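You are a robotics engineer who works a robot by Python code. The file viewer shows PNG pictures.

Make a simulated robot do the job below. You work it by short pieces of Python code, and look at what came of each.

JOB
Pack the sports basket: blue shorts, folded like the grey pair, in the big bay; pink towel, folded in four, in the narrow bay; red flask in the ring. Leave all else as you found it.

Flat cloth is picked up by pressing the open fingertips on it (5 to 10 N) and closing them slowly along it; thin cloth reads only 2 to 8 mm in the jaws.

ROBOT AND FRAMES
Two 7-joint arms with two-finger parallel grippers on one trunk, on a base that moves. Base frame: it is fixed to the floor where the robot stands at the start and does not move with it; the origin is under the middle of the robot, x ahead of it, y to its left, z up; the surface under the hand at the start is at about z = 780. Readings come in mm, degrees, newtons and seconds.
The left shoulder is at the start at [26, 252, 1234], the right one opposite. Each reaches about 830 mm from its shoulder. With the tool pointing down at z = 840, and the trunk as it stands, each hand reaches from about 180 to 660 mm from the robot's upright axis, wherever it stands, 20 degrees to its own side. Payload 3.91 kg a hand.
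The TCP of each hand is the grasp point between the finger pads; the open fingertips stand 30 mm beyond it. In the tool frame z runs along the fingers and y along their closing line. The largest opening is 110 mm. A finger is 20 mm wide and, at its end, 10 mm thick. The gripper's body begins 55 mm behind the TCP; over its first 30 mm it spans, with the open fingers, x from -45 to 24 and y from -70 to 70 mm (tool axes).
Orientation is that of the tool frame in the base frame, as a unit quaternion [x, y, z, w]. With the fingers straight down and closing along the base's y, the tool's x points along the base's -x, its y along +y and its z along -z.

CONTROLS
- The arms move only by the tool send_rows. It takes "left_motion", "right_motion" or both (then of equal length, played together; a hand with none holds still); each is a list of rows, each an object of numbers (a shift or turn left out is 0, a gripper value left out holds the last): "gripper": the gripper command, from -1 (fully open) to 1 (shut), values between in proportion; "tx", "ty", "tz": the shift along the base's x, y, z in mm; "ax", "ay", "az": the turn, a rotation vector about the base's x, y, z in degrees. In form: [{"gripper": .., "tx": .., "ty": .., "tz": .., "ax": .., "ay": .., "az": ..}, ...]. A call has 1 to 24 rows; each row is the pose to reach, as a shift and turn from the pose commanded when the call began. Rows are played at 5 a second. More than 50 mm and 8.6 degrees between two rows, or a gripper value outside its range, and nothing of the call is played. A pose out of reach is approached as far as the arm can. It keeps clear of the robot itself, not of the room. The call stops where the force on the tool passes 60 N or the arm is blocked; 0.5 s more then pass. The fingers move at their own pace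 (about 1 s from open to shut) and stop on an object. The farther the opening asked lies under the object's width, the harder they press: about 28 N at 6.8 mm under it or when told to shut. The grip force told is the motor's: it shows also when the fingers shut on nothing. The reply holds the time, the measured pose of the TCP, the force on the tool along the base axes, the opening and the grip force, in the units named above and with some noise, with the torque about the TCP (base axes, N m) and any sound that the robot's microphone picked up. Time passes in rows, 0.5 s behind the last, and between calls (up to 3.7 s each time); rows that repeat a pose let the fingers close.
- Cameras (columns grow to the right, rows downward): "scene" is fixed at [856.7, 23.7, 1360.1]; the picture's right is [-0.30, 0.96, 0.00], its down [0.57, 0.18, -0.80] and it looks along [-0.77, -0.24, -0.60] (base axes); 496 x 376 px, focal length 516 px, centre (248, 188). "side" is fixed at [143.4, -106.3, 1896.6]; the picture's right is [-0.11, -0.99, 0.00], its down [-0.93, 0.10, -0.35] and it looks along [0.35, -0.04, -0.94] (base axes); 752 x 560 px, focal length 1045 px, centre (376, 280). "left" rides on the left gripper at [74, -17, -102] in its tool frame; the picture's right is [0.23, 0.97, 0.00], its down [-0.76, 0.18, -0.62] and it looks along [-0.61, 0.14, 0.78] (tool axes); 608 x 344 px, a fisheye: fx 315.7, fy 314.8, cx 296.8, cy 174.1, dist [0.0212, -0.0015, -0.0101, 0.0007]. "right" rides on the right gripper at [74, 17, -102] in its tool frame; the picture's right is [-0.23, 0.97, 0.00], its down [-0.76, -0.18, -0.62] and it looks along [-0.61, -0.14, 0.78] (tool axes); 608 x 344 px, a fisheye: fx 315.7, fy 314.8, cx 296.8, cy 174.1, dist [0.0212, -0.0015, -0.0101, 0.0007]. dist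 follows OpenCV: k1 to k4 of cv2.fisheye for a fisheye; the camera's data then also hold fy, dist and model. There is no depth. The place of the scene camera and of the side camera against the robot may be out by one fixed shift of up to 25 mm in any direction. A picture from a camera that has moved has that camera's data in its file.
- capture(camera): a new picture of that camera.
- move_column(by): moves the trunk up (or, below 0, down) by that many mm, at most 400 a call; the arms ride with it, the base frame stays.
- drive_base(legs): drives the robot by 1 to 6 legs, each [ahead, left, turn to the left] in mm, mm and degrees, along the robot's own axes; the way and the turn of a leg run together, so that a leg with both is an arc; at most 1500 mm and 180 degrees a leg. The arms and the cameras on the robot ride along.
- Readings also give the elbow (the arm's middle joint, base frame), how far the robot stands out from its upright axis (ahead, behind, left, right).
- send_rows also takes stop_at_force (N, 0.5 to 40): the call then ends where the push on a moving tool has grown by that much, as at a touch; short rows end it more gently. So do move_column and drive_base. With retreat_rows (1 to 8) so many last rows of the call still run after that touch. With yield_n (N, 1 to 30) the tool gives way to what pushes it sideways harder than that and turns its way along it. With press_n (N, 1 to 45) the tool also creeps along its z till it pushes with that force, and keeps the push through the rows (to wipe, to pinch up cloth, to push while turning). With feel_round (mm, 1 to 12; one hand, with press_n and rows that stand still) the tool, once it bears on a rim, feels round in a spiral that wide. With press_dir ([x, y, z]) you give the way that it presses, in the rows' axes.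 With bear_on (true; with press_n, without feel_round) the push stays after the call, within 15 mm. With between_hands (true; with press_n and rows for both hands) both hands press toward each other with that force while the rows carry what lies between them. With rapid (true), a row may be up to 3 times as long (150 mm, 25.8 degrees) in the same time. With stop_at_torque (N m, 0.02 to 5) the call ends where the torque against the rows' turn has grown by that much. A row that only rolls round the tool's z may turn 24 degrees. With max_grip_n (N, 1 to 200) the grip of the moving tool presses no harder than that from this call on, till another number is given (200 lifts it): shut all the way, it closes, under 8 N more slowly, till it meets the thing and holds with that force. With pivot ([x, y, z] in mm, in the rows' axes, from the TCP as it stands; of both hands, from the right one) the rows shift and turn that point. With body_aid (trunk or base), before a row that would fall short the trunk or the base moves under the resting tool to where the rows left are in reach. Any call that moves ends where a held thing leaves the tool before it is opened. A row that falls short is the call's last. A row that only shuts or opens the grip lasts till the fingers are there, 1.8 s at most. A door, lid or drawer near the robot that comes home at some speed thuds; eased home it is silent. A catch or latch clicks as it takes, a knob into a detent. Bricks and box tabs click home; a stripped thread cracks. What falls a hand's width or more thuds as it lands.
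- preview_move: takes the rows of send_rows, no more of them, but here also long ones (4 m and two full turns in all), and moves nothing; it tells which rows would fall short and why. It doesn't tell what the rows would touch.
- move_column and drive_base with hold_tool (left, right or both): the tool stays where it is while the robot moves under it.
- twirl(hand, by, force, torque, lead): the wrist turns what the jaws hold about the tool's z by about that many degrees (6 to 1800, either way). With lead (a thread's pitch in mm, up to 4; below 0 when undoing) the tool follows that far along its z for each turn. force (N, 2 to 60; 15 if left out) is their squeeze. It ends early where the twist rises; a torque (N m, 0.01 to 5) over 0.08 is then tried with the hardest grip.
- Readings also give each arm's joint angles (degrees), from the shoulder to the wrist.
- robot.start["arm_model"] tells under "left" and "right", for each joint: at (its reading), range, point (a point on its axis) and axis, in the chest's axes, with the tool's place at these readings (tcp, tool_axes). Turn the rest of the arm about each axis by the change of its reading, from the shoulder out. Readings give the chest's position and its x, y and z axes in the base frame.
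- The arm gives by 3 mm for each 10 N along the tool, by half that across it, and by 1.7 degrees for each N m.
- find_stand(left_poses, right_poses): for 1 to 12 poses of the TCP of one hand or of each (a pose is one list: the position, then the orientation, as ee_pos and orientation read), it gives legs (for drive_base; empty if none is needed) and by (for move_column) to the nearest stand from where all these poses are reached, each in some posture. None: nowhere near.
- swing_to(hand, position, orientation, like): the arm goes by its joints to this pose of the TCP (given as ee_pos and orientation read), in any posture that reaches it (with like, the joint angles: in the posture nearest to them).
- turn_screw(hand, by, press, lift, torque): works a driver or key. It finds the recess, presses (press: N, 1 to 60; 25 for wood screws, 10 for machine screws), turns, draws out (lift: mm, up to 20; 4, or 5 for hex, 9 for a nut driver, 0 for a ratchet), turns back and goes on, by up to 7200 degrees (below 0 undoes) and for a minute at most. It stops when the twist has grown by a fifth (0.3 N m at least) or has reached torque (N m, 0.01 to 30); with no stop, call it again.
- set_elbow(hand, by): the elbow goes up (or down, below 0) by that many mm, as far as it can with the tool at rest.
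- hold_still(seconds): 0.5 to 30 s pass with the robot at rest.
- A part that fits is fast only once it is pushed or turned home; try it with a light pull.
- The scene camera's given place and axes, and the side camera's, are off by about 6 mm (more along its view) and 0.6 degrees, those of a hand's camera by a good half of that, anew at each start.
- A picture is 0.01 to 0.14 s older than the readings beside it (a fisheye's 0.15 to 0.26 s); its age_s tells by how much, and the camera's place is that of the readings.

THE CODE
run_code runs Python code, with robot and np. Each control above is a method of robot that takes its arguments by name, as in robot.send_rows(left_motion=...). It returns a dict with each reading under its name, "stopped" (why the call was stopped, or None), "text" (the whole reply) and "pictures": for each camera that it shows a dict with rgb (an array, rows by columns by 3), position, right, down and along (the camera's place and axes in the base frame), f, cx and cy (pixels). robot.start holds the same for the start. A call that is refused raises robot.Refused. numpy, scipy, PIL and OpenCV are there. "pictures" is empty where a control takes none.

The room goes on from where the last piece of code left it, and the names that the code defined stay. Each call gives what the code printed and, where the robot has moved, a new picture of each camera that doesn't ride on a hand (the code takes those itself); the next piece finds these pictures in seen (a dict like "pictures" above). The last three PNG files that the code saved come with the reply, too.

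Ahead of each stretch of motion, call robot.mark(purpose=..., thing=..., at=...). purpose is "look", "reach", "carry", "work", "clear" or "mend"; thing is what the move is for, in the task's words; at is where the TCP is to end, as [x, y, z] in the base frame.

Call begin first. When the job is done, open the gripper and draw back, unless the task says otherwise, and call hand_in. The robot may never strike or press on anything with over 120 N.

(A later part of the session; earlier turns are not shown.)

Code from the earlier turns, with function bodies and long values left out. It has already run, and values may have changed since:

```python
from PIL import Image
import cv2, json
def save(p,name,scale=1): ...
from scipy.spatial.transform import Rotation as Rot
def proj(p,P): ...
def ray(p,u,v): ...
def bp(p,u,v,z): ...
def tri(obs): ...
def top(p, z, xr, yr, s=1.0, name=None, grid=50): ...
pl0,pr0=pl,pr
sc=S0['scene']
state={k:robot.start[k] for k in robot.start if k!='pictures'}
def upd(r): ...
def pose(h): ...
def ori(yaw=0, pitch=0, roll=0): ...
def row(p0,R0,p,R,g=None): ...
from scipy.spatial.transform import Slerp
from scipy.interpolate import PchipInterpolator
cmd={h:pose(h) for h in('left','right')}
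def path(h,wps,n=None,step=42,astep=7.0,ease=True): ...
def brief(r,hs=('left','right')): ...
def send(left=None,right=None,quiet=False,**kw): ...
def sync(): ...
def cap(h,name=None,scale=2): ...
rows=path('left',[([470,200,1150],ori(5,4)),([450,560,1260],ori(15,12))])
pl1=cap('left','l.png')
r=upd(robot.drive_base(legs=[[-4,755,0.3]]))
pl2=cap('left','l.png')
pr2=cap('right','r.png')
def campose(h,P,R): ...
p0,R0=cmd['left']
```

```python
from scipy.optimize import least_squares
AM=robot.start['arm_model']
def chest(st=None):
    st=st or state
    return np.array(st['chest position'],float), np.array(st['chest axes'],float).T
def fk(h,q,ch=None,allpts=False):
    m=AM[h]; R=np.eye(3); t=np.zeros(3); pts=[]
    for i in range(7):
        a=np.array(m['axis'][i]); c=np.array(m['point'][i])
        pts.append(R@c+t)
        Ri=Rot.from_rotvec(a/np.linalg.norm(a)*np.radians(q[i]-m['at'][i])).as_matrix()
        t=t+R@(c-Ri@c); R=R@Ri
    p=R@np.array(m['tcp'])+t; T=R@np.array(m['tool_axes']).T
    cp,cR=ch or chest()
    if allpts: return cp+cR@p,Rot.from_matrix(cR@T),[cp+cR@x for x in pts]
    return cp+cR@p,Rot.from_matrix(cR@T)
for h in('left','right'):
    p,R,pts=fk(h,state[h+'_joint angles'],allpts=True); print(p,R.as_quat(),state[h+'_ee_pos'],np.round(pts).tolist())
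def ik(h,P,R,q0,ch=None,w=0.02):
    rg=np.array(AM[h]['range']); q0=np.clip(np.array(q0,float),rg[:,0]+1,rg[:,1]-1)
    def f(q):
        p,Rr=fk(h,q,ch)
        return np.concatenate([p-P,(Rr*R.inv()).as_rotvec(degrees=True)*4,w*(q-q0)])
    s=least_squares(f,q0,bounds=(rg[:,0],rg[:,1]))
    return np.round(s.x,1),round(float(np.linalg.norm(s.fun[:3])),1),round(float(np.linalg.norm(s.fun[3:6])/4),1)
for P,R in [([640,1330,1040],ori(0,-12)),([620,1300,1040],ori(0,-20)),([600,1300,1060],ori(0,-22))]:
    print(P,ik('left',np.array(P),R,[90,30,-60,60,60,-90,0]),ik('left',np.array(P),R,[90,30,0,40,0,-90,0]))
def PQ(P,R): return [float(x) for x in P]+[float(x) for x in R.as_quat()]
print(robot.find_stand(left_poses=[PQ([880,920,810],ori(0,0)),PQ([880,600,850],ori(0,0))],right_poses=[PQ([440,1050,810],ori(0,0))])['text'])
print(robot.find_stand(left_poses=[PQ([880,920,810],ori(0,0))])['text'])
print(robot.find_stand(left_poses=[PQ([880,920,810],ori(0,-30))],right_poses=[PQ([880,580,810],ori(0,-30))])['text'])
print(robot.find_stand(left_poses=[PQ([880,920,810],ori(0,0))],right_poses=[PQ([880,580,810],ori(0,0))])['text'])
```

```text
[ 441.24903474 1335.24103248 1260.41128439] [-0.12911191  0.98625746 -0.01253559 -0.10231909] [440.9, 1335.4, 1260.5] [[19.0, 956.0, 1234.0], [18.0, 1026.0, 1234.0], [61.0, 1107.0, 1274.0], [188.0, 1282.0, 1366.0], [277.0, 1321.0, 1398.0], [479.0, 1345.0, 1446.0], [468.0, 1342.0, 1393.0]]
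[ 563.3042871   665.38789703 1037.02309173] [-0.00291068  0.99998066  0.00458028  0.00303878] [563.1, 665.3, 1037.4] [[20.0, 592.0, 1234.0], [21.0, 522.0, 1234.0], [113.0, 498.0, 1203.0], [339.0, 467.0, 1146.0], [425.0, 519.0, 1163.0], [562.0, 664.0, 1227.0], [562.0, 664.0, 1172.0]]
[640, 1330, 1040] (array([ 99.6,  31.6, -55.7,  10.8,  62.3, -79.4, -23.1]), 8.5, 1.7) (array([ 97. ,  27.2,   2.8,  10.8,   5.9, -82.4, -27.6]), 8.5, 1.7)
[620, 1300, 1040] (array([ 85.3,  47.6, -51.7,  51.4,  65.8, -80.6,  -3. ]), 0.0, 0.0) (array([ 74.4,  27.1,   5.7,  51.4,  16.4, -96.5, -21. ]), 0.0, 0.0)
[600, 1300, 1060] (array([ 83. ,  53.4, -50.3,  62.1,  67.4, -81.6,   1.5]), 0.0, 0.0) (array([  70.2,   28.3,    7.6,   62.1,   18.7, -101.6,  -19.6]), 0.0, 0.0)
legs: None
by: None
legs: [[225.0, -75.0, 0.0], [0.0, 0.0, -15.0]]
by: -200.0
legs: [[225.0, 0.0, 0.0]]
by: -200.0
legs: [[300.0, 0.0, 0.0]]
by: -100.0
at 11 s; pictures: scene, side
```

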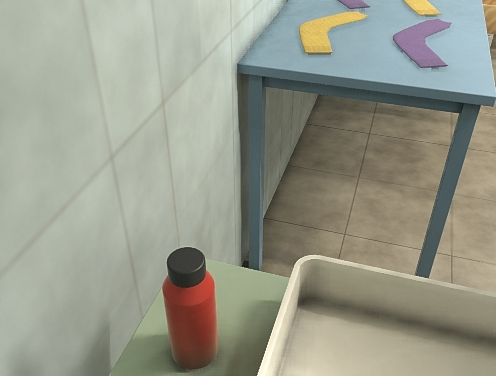

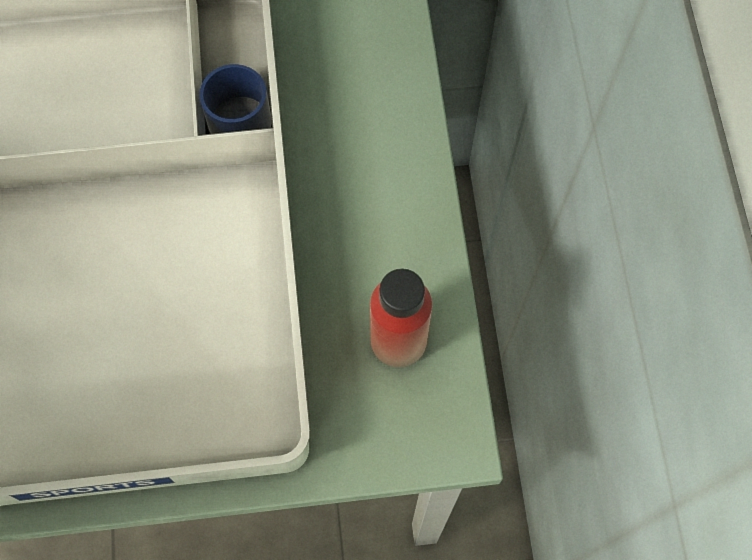

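```python
P=np.array([635,1320,1050.]); R=ori(0,-20)
q,e,ea=ik('left',P,R,[85,45,-50,50,65,-80,0]); print(q,e,ea)
robot.mark(purpose='look',thing='grey pair',at=P.tolist())
r=upd(robot.swing_to(hand='left',position=P.tolist(),orientation=R.as_quat().tolist(),like=q.tolist())); sync(); brief(r)
pl3=cap('left','l.png')
top(pl3,790,(700,1100),(1120,1660),2.2,'tl.png',grid=50)
```

```text
[ 90.5  42.6 -51.1  37.6  64.  -79.9 -11.2] 0.0 0.0
t 17.6 stopped: None
  left [634.0, 1320.7, 1049.8] [0.0, 0.985, 0.002, 0.174] F [0.0, 0.2, 0.0] w 109.9 gf 0.1 J [89.8, 42.7, -49.8, 38.3, 62.9, -80.2, -11.1] elb [274.1, 1236.0, 1190.1]
  right [563.1, 666.0, 1037.4] [-0.004, 1.0, 0.004, 0.003] F [0.1, 0.1, 0.0] w 109.9 gf 0.0 J [85.6, 14.1, -58.2, 69.6, 62.9, -107.2, 46.2] elb [338.0, 467.0, 1146.8]
   [] [-4.9, 772.3, 0.3] [-0.2, 774.3, 1239.0]
at 18 s; pictures: scene, side, l.png, tl.png
```

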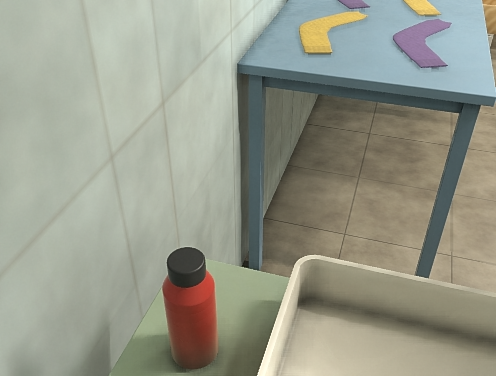

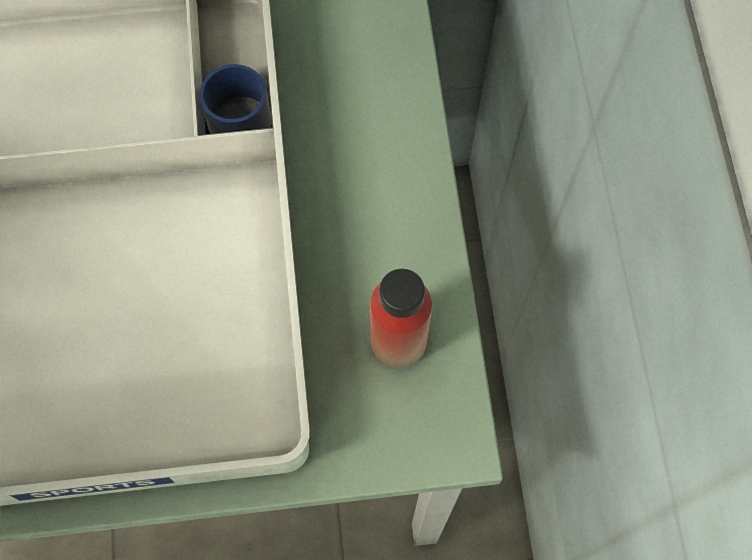

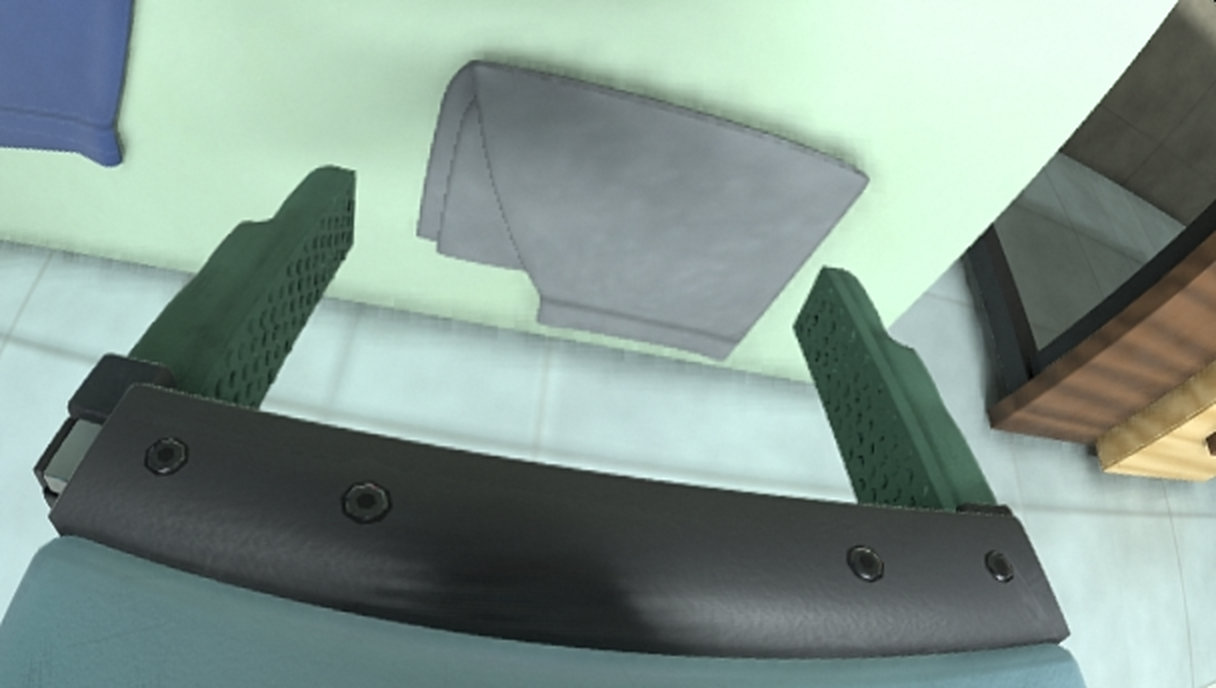

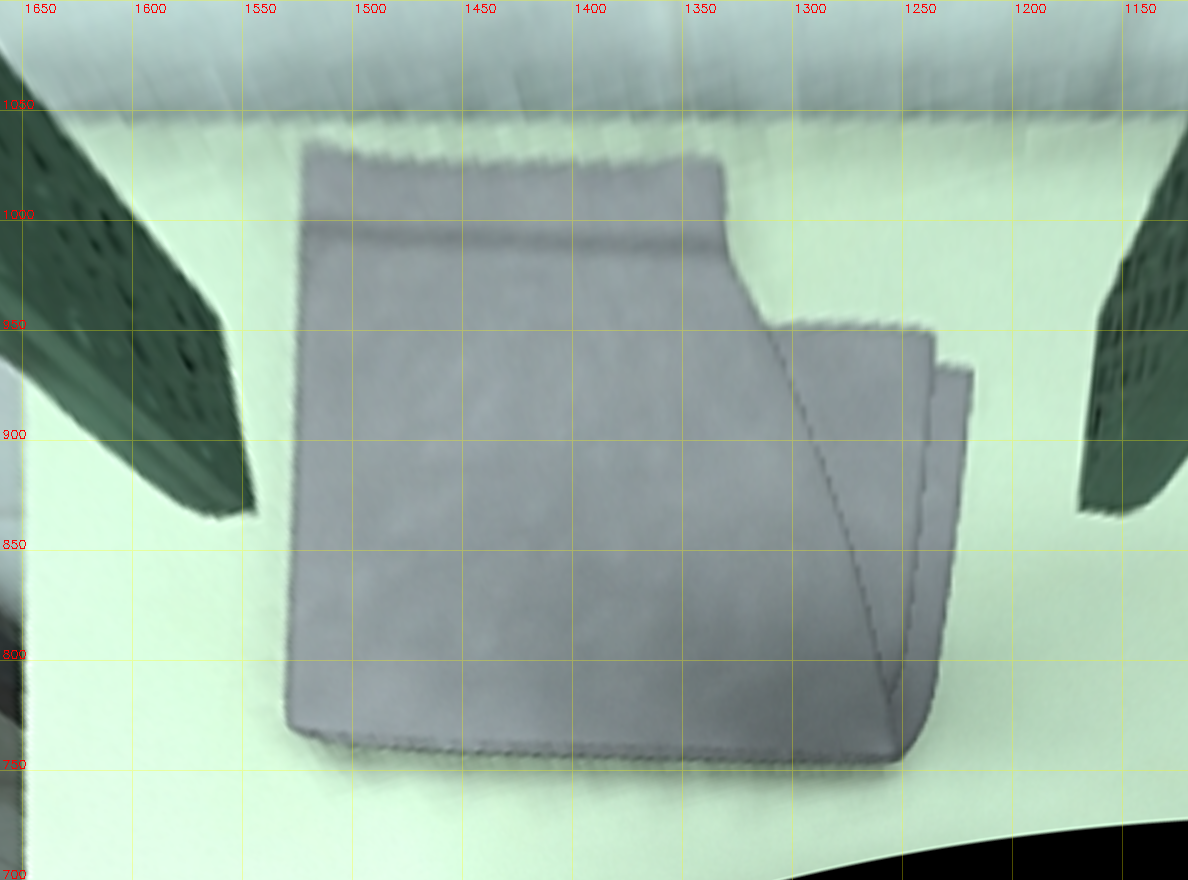

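```python
def crop(p,u0,v0,u1,v1,s,name,grid=10,enh=False):
    a=np.asarray(p['rgb']).astype(np.uint8)[v0:v1,u0:u1]
    if enh:
        f=a.astype(float); lo,hi=np.percentile(f,1),np.percentile(f,99); a=np.clip((f-lo)/(hi-lo)*255,0,255).astype(np.uint8)
    im=cv2.resize(a,None,fx=s,fy=s,interpolation=cv2.INTER_CUBIC)
    if grid:
        for u in range((u0//grid+1)*grid,u1,grid):
            c=int((u-u0+0.5)*s); cv2.line(im,(c,0),(c,6),(255,0,0),1)
            if u%(2*grid)==0: cv2.putText(im,str(u),(c-10,18),cv2.FONT_HERSHEY_SIMPLEX,0.4,(255,0,0),1)
        for v in range((v0//grid+1)*grid,v1,grid):
            c=int((v-v0+0.5)*s); cv2.line(im,(0,c),(6,c),(255,0,0),1)
            if v%(2*grid)==0: cv2.putText(im,str(v),(8,c+4),cv2.FONT_HERSHEY_SIMPLEX,0.4,(255,0,0),1)
    Image.fromarray(im).save(name); return im
def avgcap(h,n=6):
    ps=[robot.capture(camera=h)['pictures'][h] for i in range(n)]
    q=dict(ps[-1]); q['rgb']=np.mean([np.asarray(p['rgb'],float) for p in ps],0).round().astype(np.uint8); return q
pl3=avgcap('left')
crop(pl3,195,15,450,195,5,'a.png',enh=True)
crop(pl2,155,50,345,245,5,'b.png')
print('grey near right corner',tri([(pl3,236,30.5),(pl2,183,178)]))
print('grey near left corner',tri([(pl3,434,89),(pl2,294,231)]))
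print('blue waist left corner',tri([(pl3,60,82),(pl2,57,171)]))
print('crotch',tri([(pl1,334.5,165),(pl2,21,30.5),(pr2,377.5,47)]))
print('table corner',tri([(pl1,593,206),(pl2,453.5,82)]))
print('hem corner',tri([(pl3,208.5,117),(pr2,594,192)]))
```

```text
grey near right corner (array([ 761.33891281, 1253.55995655,  787.36637038]), [[1.1, 3.0], [-0.2, -1.9]])
grey near left corner (array([ 782.19536353, 1536.71483948,  779.49089848]), [[-1.2, 2.5], [0.9, -1.6]])
blue waist left corner (array([890.81817766, 948.58491415, 797.44572969]), [[0.3, 1.1], [0.1, -0.9]])
crotch (array([605.09803722, 754.54059767, 784.06932981]), [[-0.4, 0.0], [0.1, -0.5], [0.8, 0.5]])
table corner (array([ 314.7727768 , 1649.17908663,  802.29910681]), [[-0.4, 0.7], [0.5, -1.2]])
hem corner (array([ 930.10200915, 1219.82447141,  801.50608685]), [[-1.2, 5.3], [-0.8, -4.1]])
at 18 s; pictures: a.png, b.png
```

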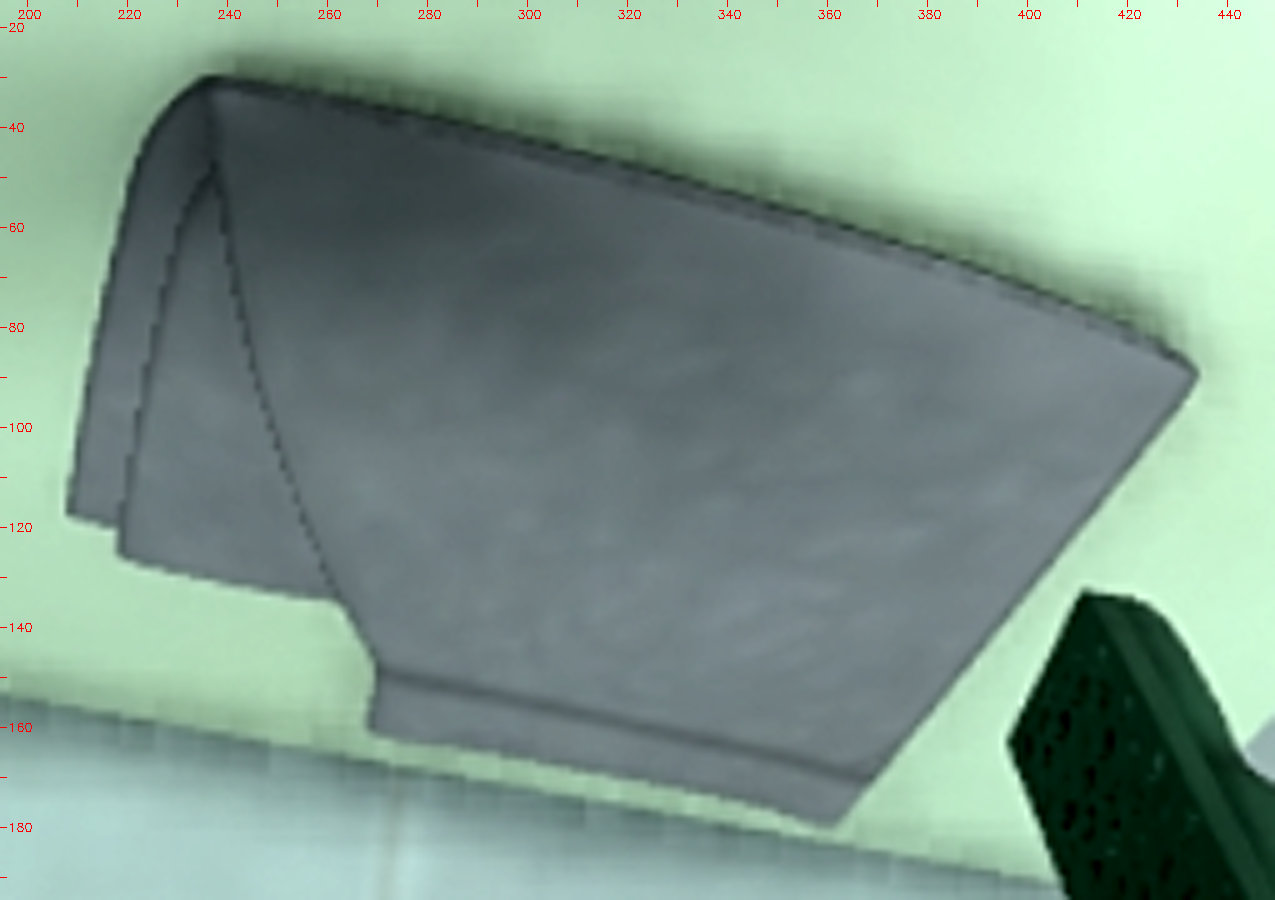

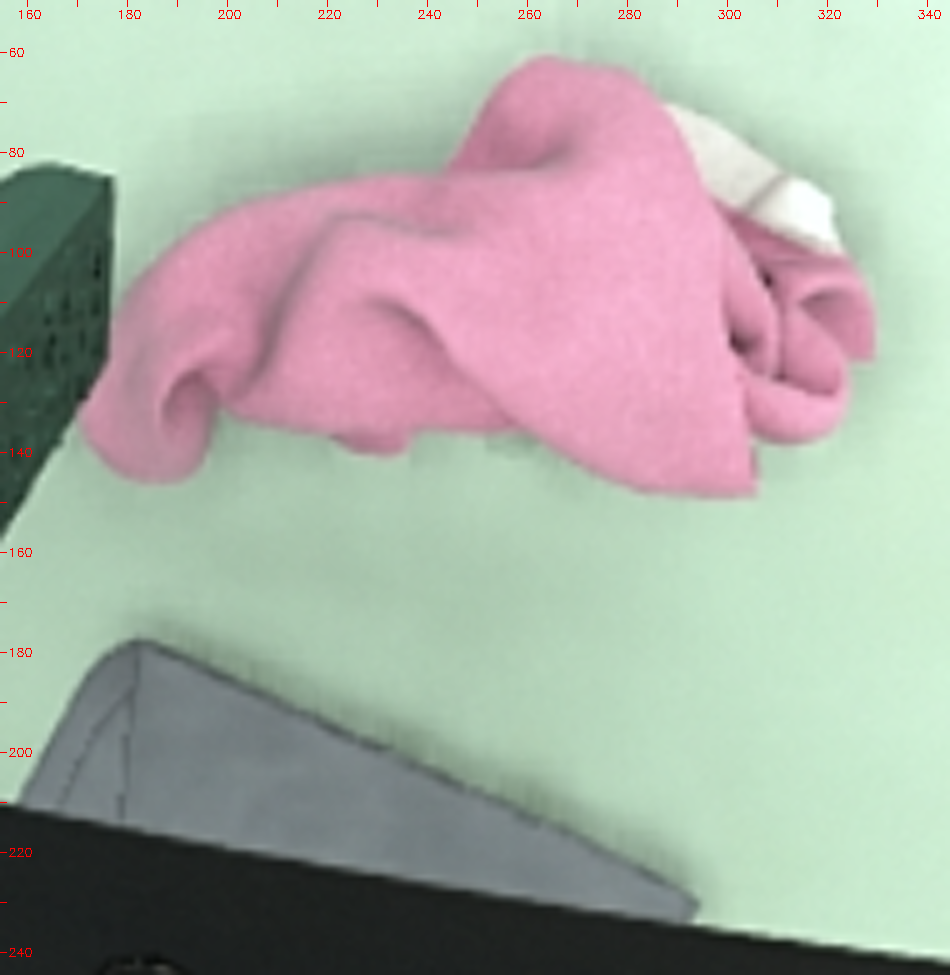

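```python
def sym(p,a,b):
    def f(v): return np.concatenate([proj(p,[v[0],-v[1],v[2]])-a,proj(p,[v[0],v[1],v[2]])-b])
    s=least_squares(f,[50,100,800]); return np.round(s.x),np.round(s.fun,1)
print('chest bumpers',sym(sc,(282,108),(459,136)))
print('knee',sym(sc,(311,178),(407,196)))
print('lower',sym(sc,(298,243),(399,262)))
print('hip',sym(sc,(302,135),(425,155)))
sd2=avgcap('side',4); sc2=avgcap('scene',4)
crop(sd2,0,0,376,280,3,'a.png',grid=20); crop(sd2,0,280,520,560,2,'b.png',grid=20); crop(sc2,140,220,496,376,3,'c.png',grid=20)
```

```text
chest bumpers (array([ 322.,  100., 1069.]), array([-0.2,  1.2,  0.2, -1.1]))
knee (array([286.,  64., 951.]), array([-0.1,  0.6,  0.1, -0.6]))
lower (array([294.,  73., 839.]), array([ 0.2, -0.9, -0.2,  0.9]))
hip (array([ 358.,   67., 1059.]), array([-0.1,  0.4,  0.1, -0.4]))
at 18 s; pictures: a.png, b.png, c.png
```

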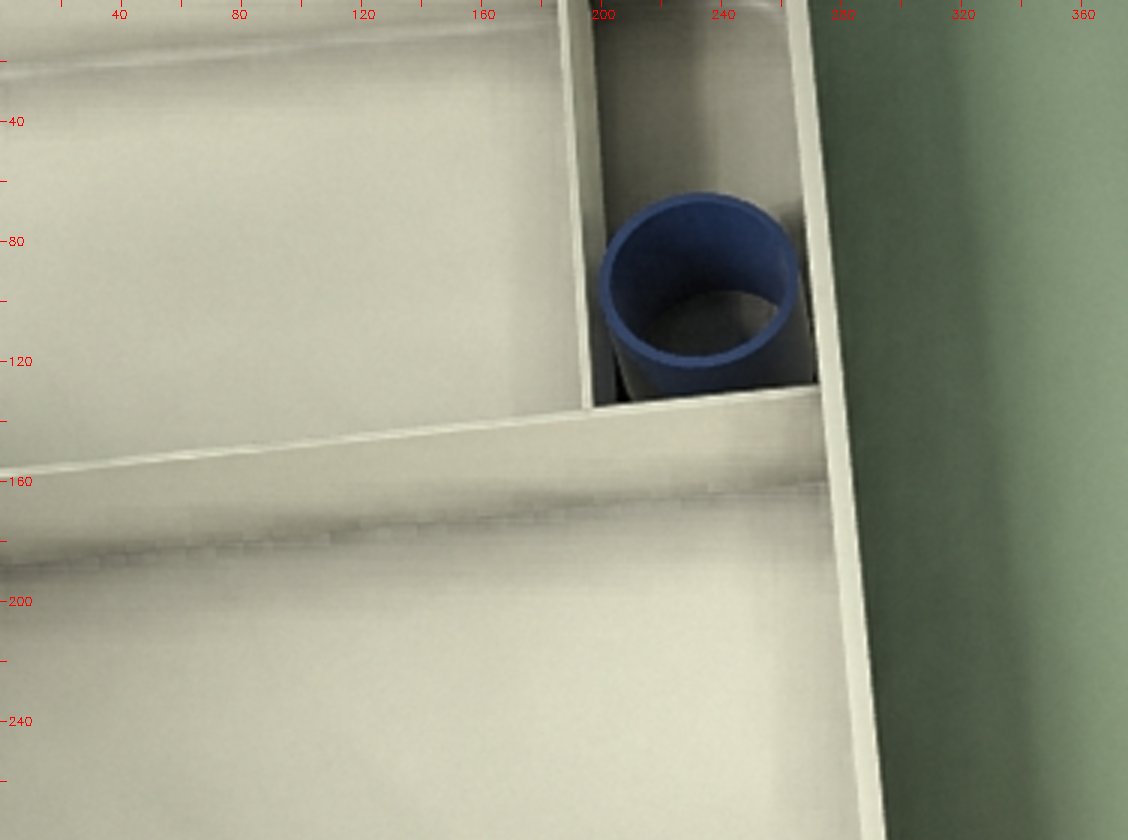

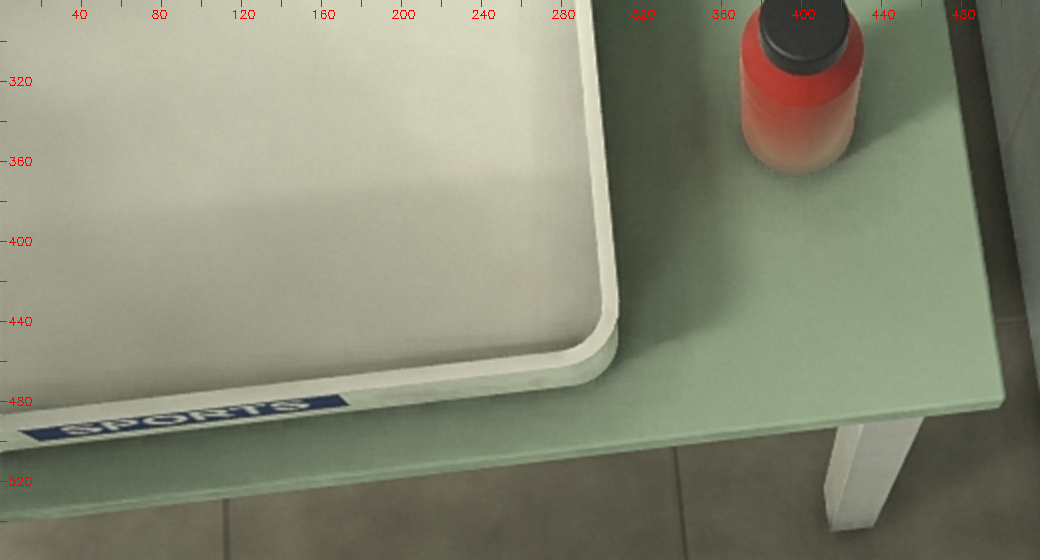

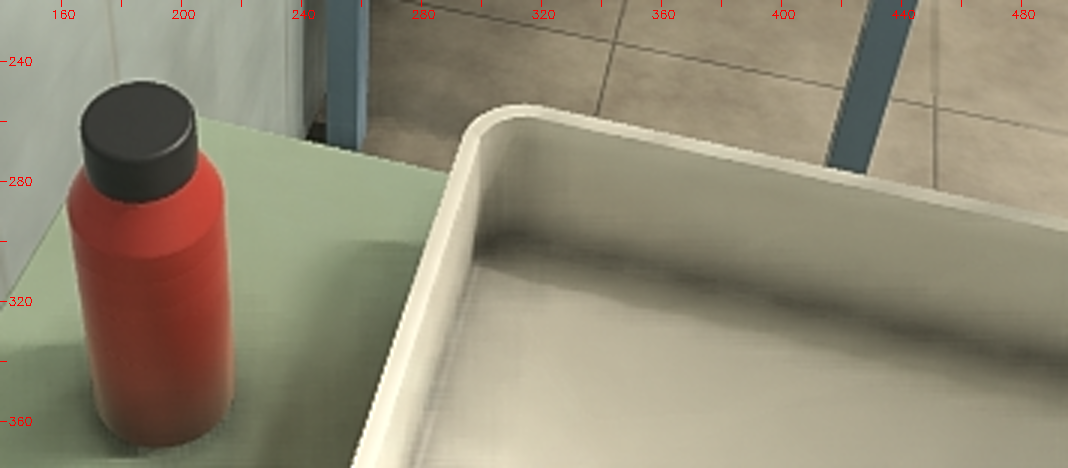

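```python
print('rim near-right corner',tri([(sd2,304,455),(sc2,302,257)]))
for z in (860,870,880,890):
    print(z,'near rim side',np.round(bp(sd2,100,476,z)),np.round(bp(sd2,270,457,z)),'scene',np.round(bp(sc2,340,259,z)),np.round(bp(sc2,490,293,z)))
    print('   left rim outer: pl0',np.round(bp(pl0,590,135,z)),'pl1',np.round(bp(pl1,215,0,z)),np.round(bp(pl1,178,84,z)),'pr2',np.round(bp(pr2,20,0,z)),np.round(bp(pr2,121,195,z)))
pr2=avgcap('right')
a=top(pl1,784,(350,950),(330,1130),1.5,'a.png'); b=top(pr2,784,(500,1000),(250,1100),1.5,'b.png')
save(pr2,'c.png',2)
```

```text
rim near-right corner (array([352.7918519 , -57.01805516, 867.31166612]), [[-1.0, 0.3], [-0.8, -0.0]])
860 near rim side [356. 145. 860.] [356. -24. 860.] scene [334.  -7. 860.] [338. 186. 860.]
   left rim outer: pl0 [480. 419. 860.] pl1 [412. 417. 860.] [564. 416. 860.] pr2 [413. 403. 860.] [690. 398. 860.]
870 near rim side [354. 142. 870.] [354. -25. 870.] scene [344.  -6. 870.] [348. 182. 870.]
   left rim outer: pl0 [478. 403. 870.] pl1 [412. 420. 870.] [561. 418. 870.] pr2 [416. 413. 870.] [683. 409. 870.]
880 near rim side [352. 140. 880.] [352. -25. 880.] scene [354.  -5. 880.] [359. 179. 880.]
   left rim outer: pl0 [476. 387. 880.] pl1 [412. 422. 880.] [558. 421. 880.] pr2 [418. 423. 880.] [675. 419. 880.]
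890 near rim side [350. 138. 890.] [350. -26. 890.] scene [365.  -5. 890.] [369. 176. 890.]
   left rim outer: pl0 [474. 372. 890.] pl1 [412. 424. 890.] [555. 423. 890.] pr2 [421. 433. 890.] [668. 429. 890.]
at 18 s; pictures: a.png, b.png, c.png
```

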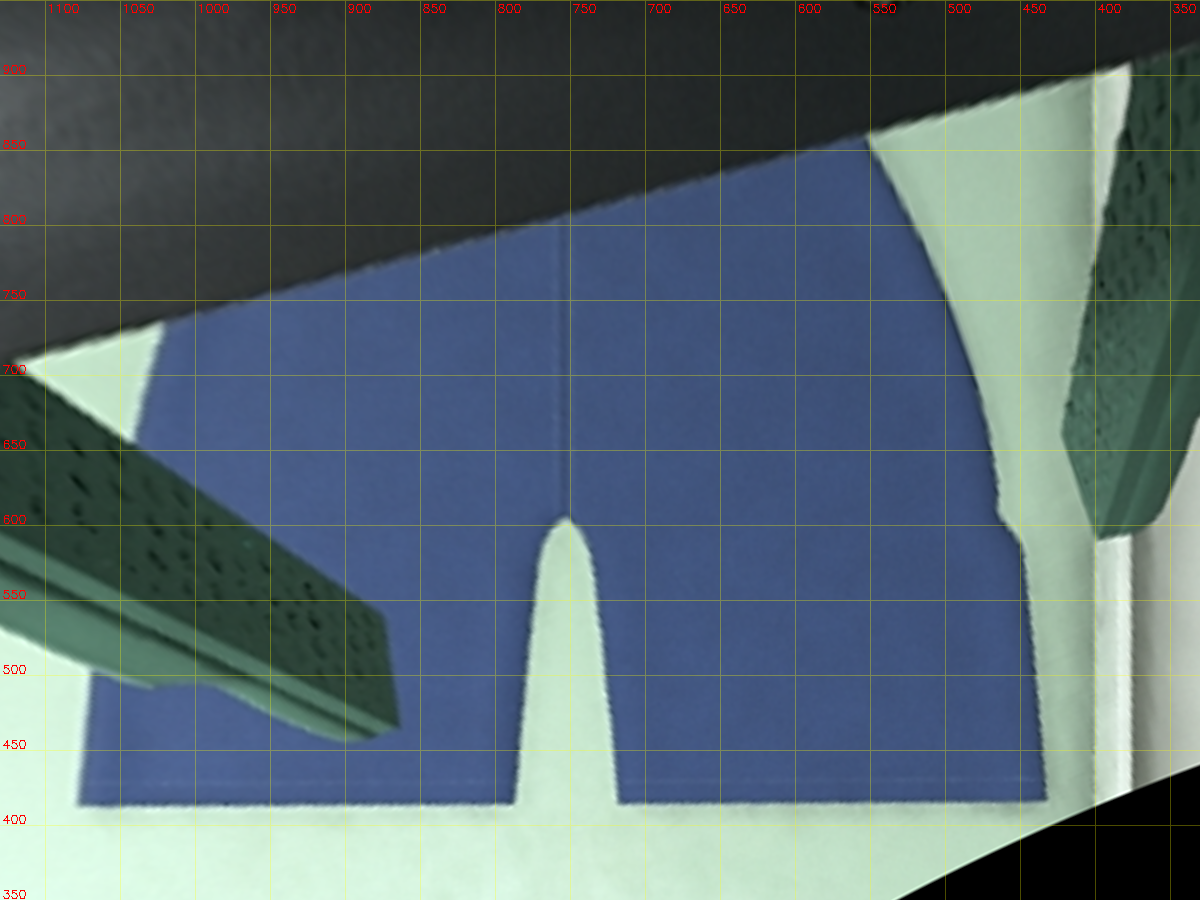

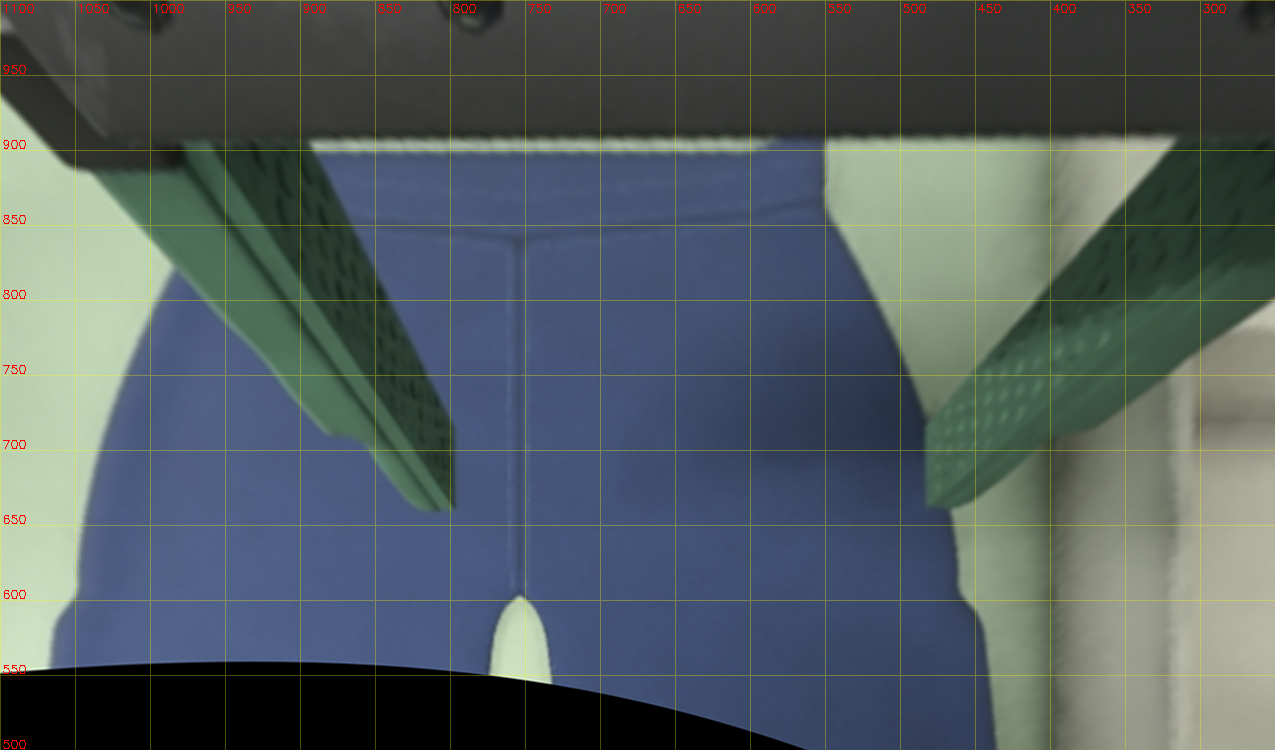

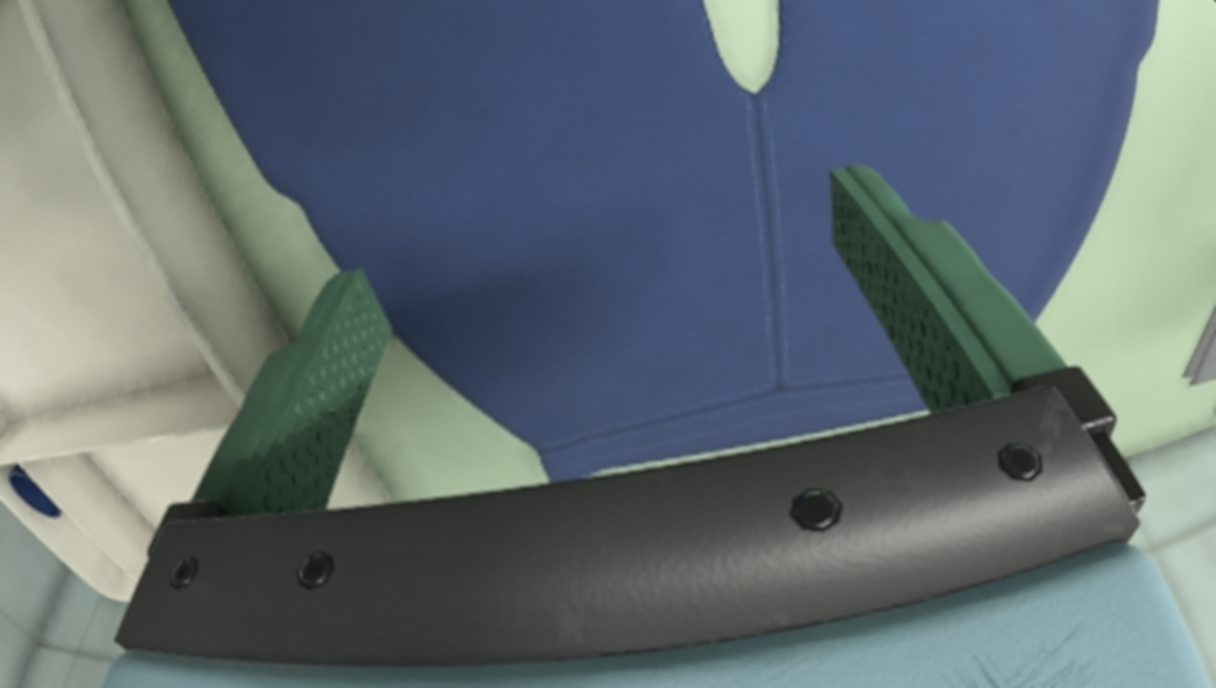

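```python
def tool(tip,yaw,ly=0,lx=0):
    """tip point; yaw about z; lean: wrist toward +y by ly deg, toward +x by lx deg. returns TCP,R"""
    R=Rot.from_euler('y',lx,degrees=True)*Rot.from_euler('x',-ly,degrees=True)*ori(yaw)
    return np.asarray(tip,float)-30*R.apply([0,0,1]),R
def tocur(stand,P,R):
    bx,by,bh=state['robot x, y, heading']
    D=Rot.from_euler('z',bh-stand[2],degrees=True)
    return D.apply(np.asarray(P,float)-[stand[0],stand[1],0])+[bx,by,0],D*R
def vchest(stand,dz=0):
    D=Rot.from_euler('z',stand[2],degrees=True).as_matrix()
    return D@np.array([5.6,0,1239.+dz])+[stand[0],stand[1],0], D@np.array(robot.start['chest axes']).T
def prev(stand,L=None,Rr=None):
    a={}
    for h,W in(('left',L),('right',Rr)):
        if W is None: continue
        p0,R0=cmd[h]; a[h+'_motion']=[row(p0,R0,*tocur(stand,*w)) for w in W]
    return robot.preview_move(**a)['text']
QL=[80,40,-55,70,65,-95,0]; QR=[80,40,-55,70,65,-95,0]
for stand in[(170,480,40),(170,440,40),(170,400,45),(150,380,50),(190,480,30)]:
    Lp=tool([451,458,782],-90,15); Rp=tool([856,572,782],90,-15)
    Lu=tool([451,458,950],-90,15); Ru=tool([856,572,900],90,-15)
    print(stand,ik('left',*Lp,QL,vchest(stand)),ik('right',*Rp,QR,vchest(stand)))
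    print('   ',prev(stand,[Lu,Lp],[Ru,Rp]))
```

```text
(170, 480, 40) (array([ 58.7, -11.9, -93.4,  83.6,  54.1, -79. , -34.4]), 0.0, 0.0) (array([ 63.5,  37.7, -53.9,  54. ,  70.6, -67.7, -43.8]), 0.0, 0.0)
    every row is in reach
(170, 440, 40) (array([ 59.9,  -6.4, -91.5,  87.2,  55.5, -79.3, -37.1]), 0.0, 0.0) (array([ 67.2,  30.9, -54.8,  45.8,  69. , -67.5, -44.7]), 0.0, 0.0)
    every row is in reach
(170, 400, 45) (array([ 61. ,  -5.5, -90.6,  86.1,  57.8, -79.7, -44.3]), 0.0, 0.0) (array([ 66.3,  33.3, -54.1,  46.9,  69. , -66.8, -41. ]), 0.0, 0.0)
    every row is in reach
(150, 380, 50) (array([ 61.8, -10.5, -89.6,  77.5,  60. , -79.8, -52.9]), 0.0, 0.0) (array([ 66.1,  36. , -51.9,  42.9,  70.5, -66.1, -43.2]), 0.0, 0.0)
    every row is in reach
(190, 480, 30) (array([ 58.1,  -2.4, -92.1,  94.5,  50.7, -79.7, -24. ]), 0.0, 0.0) (array([ 70.1,  21.8, -57.4,  41.6,  67.5, -68.3, -49. ]), 0.0, 0.0)
    every row is in reach
at 18 s; pictures: scene, side
```

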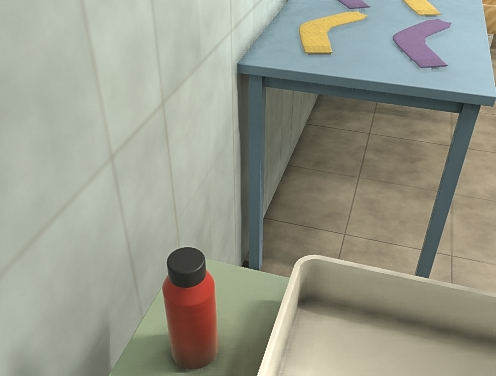

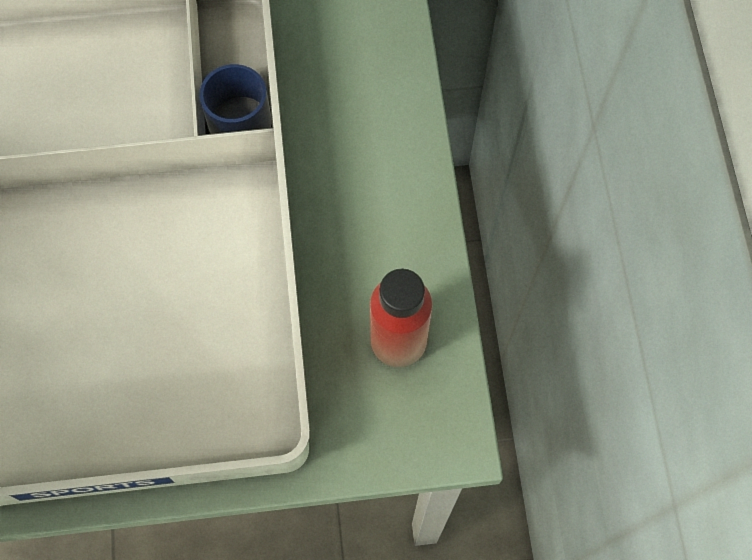

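```python
for S1,D in[((160,500,40),280),((160,530,40),280),((160,530,45),280),((160,560,40),280),((140,520,45),280)]:
    S2=(S1[0],S1[1]+D,S1[2])
    L1=[tool([451,458,950],-90,18),tool([451,458,782],-90,18),tool([481,458,782],-90,18),tool([481,630,940],-90,20)]
    R1=[tool([856,572,900],90,-12),tool([856,572,782],90,-12),tool([826,572,782],90,-12),tool([826,612,865],90,0,-15)]
    L2=[tool([481,630+D,940],-90,20),tool([481,1038,800],-90,42)]
    R2=[tool([826,612+D,865],90,0,-15),tool([826,925,802],90,28,-22)]
    print(S1,ik('left',*L1[1],QL,vchest(S1))[0],ik('right',*R1[1],QR,vchest(S1))[0])
    print('   ',prev(S1,L1,R1))
    print('  end',ik('left',*L2[1],QL,vchest(S2)),ik('right',*R2[1],QR,vchest(S2)))
    print('   ',prev(S2,L2,R2))
```

```text
(160, 500, 40) [ 57.5 -14.2 -92.5  79.7  55.1 -76.6 -36.7] [ 64.6  38.2 -54.7  51.8  70.  -69.7 -45.2]
    left hand would fall short: row 3 (row 3: the arm would meet the robot's body; short by 26.0 mm and 0.0 degrees; another posture of the arm reaches the last pose; with body_aid the robot looks for a place from which the rows are in reach)
  end (array([ 57.6,  11.5, -57.8,  65.2,  83.9, -85.6, -91.1]), 0.0, 0.0) (array([ 79.4,   0.3, -80. ,  12.2,  41.5, -81.8, -23. ]), 0.5, 0.1)
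    every row is in reach
(160, 530, 40) [ 56.4 -18.5 -93.8  76.1  54.1 -76.  -35.3] [ 62.   42.7 -54.   56.4  71.4 -69.5 -45.5]
    left hand would fall short: row 1, 2, 3, 4 (row 1: the arm would meet the robot's body; short by 24.0 mm and 3.0 degrees; another posture of the arm reaches the last pose; with body_aid the robot looks for a place from which the rows are in reach)
  end (array([ 56.5,  10.8, -59.7,  68.8,  83.1, -83.6, -87.2]), 0.0, 0.0) (array([ 76.8,  14.7, -80.8,  38.5,  41.9, -90.2, -14.8]), 0.0, 0.0)
    every row is in reach
(160, 530, 45) [ 55.4 -22.2 -95.4  73.   54.9 -76.2 -39.1] [ 56.6  51.4 -52.4  63.8  74.3 -67.3 -41.8]
    left hand would fall short: row 1, 2, 3, 4 (row 1: the arm would meet the robot's body; short by 49.0 mm and 7.0 degrees; another posture of the arm reaches the last pose; with body_aid the robot looks for a place from which the rows are in reach)
  end (array([ 58.6,   4. , -60.8,  61.5,  82.1, -85.5, -91.1]), 0.0, 0.0) (array([ 74.5,  25.2, -79.3,  50.8,  42.9, -93.9,  -9.7]), 0.0, 0.0)
    every row is in reach
(160, 560, 40) [ 54.7 -23.  -95.   71.9  53.  -75.5 -34.5] [ 59.5  46.9 -53.1  59.9  73.1 -68.9 -46.3]
    left hand would fall short: row 1, 2, 3, 4 (row 1: the arm would meet the robot's body; short by 54.0 mm and 8.0 degrees; another posture of the arm reaches the last pose; with body_aid the robot looks for a place from which the rows are in reach)
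  end (array([ 55.6,   9.7, -61.6,  71.7,  82.1, -81.6, -83.5]), 0.0, 0.0) (array([ 75.2,  22.2, -80.6,  50. ,  41.9, -92.7, -11.9]), 0.0, 0.0)
    every row is in reach
(140, 520, 45) [ 53.  -23.  -90.1  68.9  52.  -78.3 -44.8] [ 59.9  47.1 -51.6  55.1  73.7 -68.4 -46.6]
    left hand would fall short: row 1, 2, 3, 4 (row 1: the arm would meet the robot's body; short by 49.0 mm and 7.0 degrees; another posture of the arm reaches the last pose; with body_aid the robot looks for a place from which the rows are in reach)
  end (array([ 61. ,  -0.1, -59.1,  52.5,  81.5, -86.4, -95.4]), 0.0, 0.0) (array([ 76.3,  20.2, -79.3,  38.9,  42.7, -89.6, -15. ]), 0.0, 0.0)
    every row is in reach
at 18 s; pictures: scene, side
```

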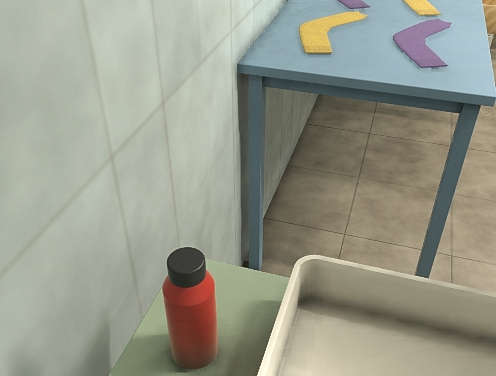

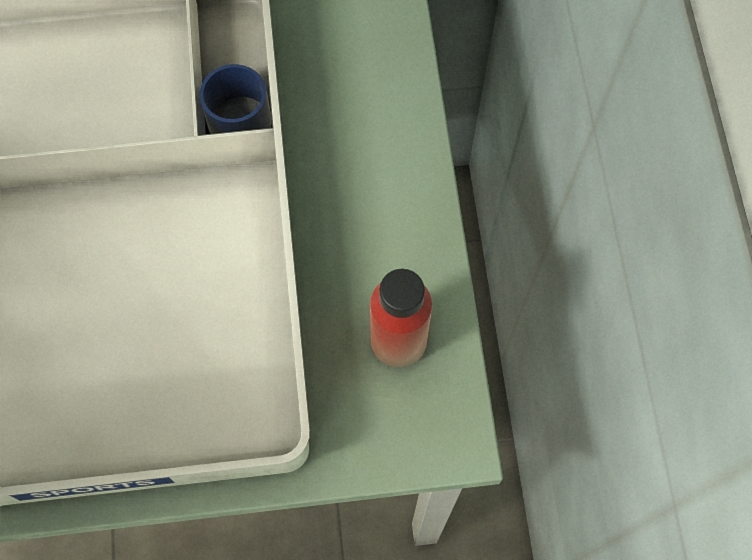

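```python
def g_of(w): return float(np.clip(1-2*w/110.,-1,1))
S1=(170,450,40)
Lh=tocur(S1,*tool([465,480,985],-90,15)); Rh=tocur(S1,*tool([835,560,985],90,-12))
print(Lh[0],Rh[0])
p0,R0=cmd['left']
Lmid=([430,930,1060],Slerp([0,1],Rot.concatenate([R0,Lh[1]]))(0.5))
rl=path('left',[(*Lmid,g_of(62)),(*Lh,g_of(62))],n=24,ease=True); rr=path('right',[(*Rh,g_of(62))],n=16); rr+= [rr[-1]]*8
def chk(rows):
    P=np.array([[0,0,0]]+[[r['tx'],r['ty'],r['tz']] for r in rows]); A=Rot.from_rotvec([[0,0,0]]+[[r['ax'],r['ay'],r['az']] for r in rows],degrees=True)
    return len(rows),round(np.linalg.norm(np.diff(P,axis=0),axis=1).max(),1),round(np.degrees((A[1:]*A[:-1].inv()).magnitude()).max(),1)
print(chk(rl),chk(rr))
print(robot.preview_move(left_motion=rl,right_motion=rr)['text'])
q=campose('left',*Lh); bx,by,_=state['robot x, y, heading']
for nm,pt in[('chest bottom R',[50,-160,910]),('chest bottom L',[50,160,910]),('hip R',[0,-130,780]),('hip L',[0,130,780]),('knee R',[150,-110,520])]:
    print(nm,np.round(proj(q,np.array(pt)+[bx,by,0])))
```

```text
[ 246.19566156  612.91953823 1013.97777479] [ 573.03094512  427.35433754 1014.34442802]
(24, np.float64(37.8), np.float64(6.1)) (24, np.float64(16.5), np.float64(3.5))
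every row is in reach
chest bottom R [116. 132.]
chest bottom L [-10000. -10000.]
hip R [122.  57.]
hip L [  5. -77.]
knee R [248. -65.]
at 18 s; pictures: scene, side
```

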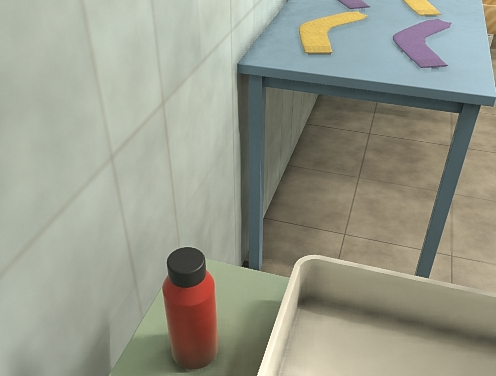

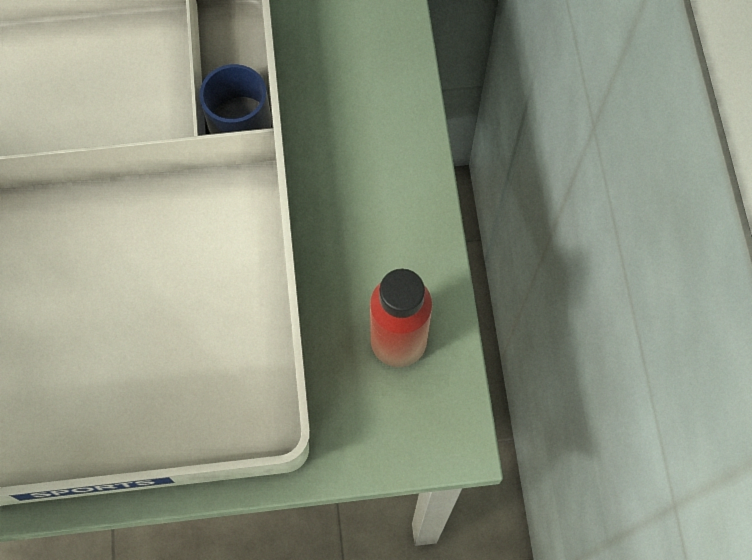

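```python
def toabs(h,rows):
    p0,R0=cmd[h]
    return [(p0+np.array([r['tx'],r['ty'],r['tz']]),Rot.from_rotvec([r['ax'],r['ay'],r['az']],degrees=True)*R0,r.get('gripper')) for r in rows]
def torows(h,A):
    p0,R0=cmd[h]; return [row(p0,R0,*a) for a in A]
AL=toabs('left',rl); AR=toabs('right',rr)
robot.mark(purpose='reach',thing='blue shorts',at=Lh[0].tolist())
r=send(left=torows('left',AL[:18]),right=torows('right',AR[:18]))
pb1=cap('left','a.png'); sb1=dict(state)
r=send(left=torows('left',AL[18:]))
pb2=cap('left','b.png'); sb2=dict(state)
pr3=cap('right','c.png')
```

```text
t 21.6 stopped: None
  left [338.4, 766.4, 1046.3] [0.745, 0.653, -0.098, 0.097] F [-0.2, 0.0, -0.4] w 62.2 gf 0.0 J [78.7, 17.2, -65.1, 117.4, 75.6, -99.3, -6.2] elb [319.1, 1100.0, 1106.1]
  right [573.3, 427.5, 1014.5] [-0.42, 0.902, 0.042, 0.096] F [0.0, 0.4, -0.1] w 61.8 gf 0.0 J [81.0, 46.0, -57.2, 75.9, 75.6, -90.1, -25.7] elb [257.8, 300.7, 1152.1]
   ["left joints allow a turn about the tool's z of: [160.0, -180.0]", "right joints allow a turn about the tool's z of: [200.0, -140.0]"] [-4.9, 772.2, 0.3] [0.4, 774.0, 1238.0]
t 23.2 stopped: None
  left [247.3, 611.9, 1014.2] [0.897, 0.421, -0.119, 0.055] F [0.1, 0.2, 0.0] w 62.2 gf 0.1 J [79.4, -9.8, -77.2, 99.6, 74.7, -96.1, -25.7] elb [316.1, 942.1, 1106.1]
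   ["left joints allow a turn about the tool's z of: [140.0, -160.0]"] [-4.9, 772.3, 0.3] [0.5, 774.1, 1238.0]
at 23 s; pictures: scene, side, a.png, b.png, c.png
```

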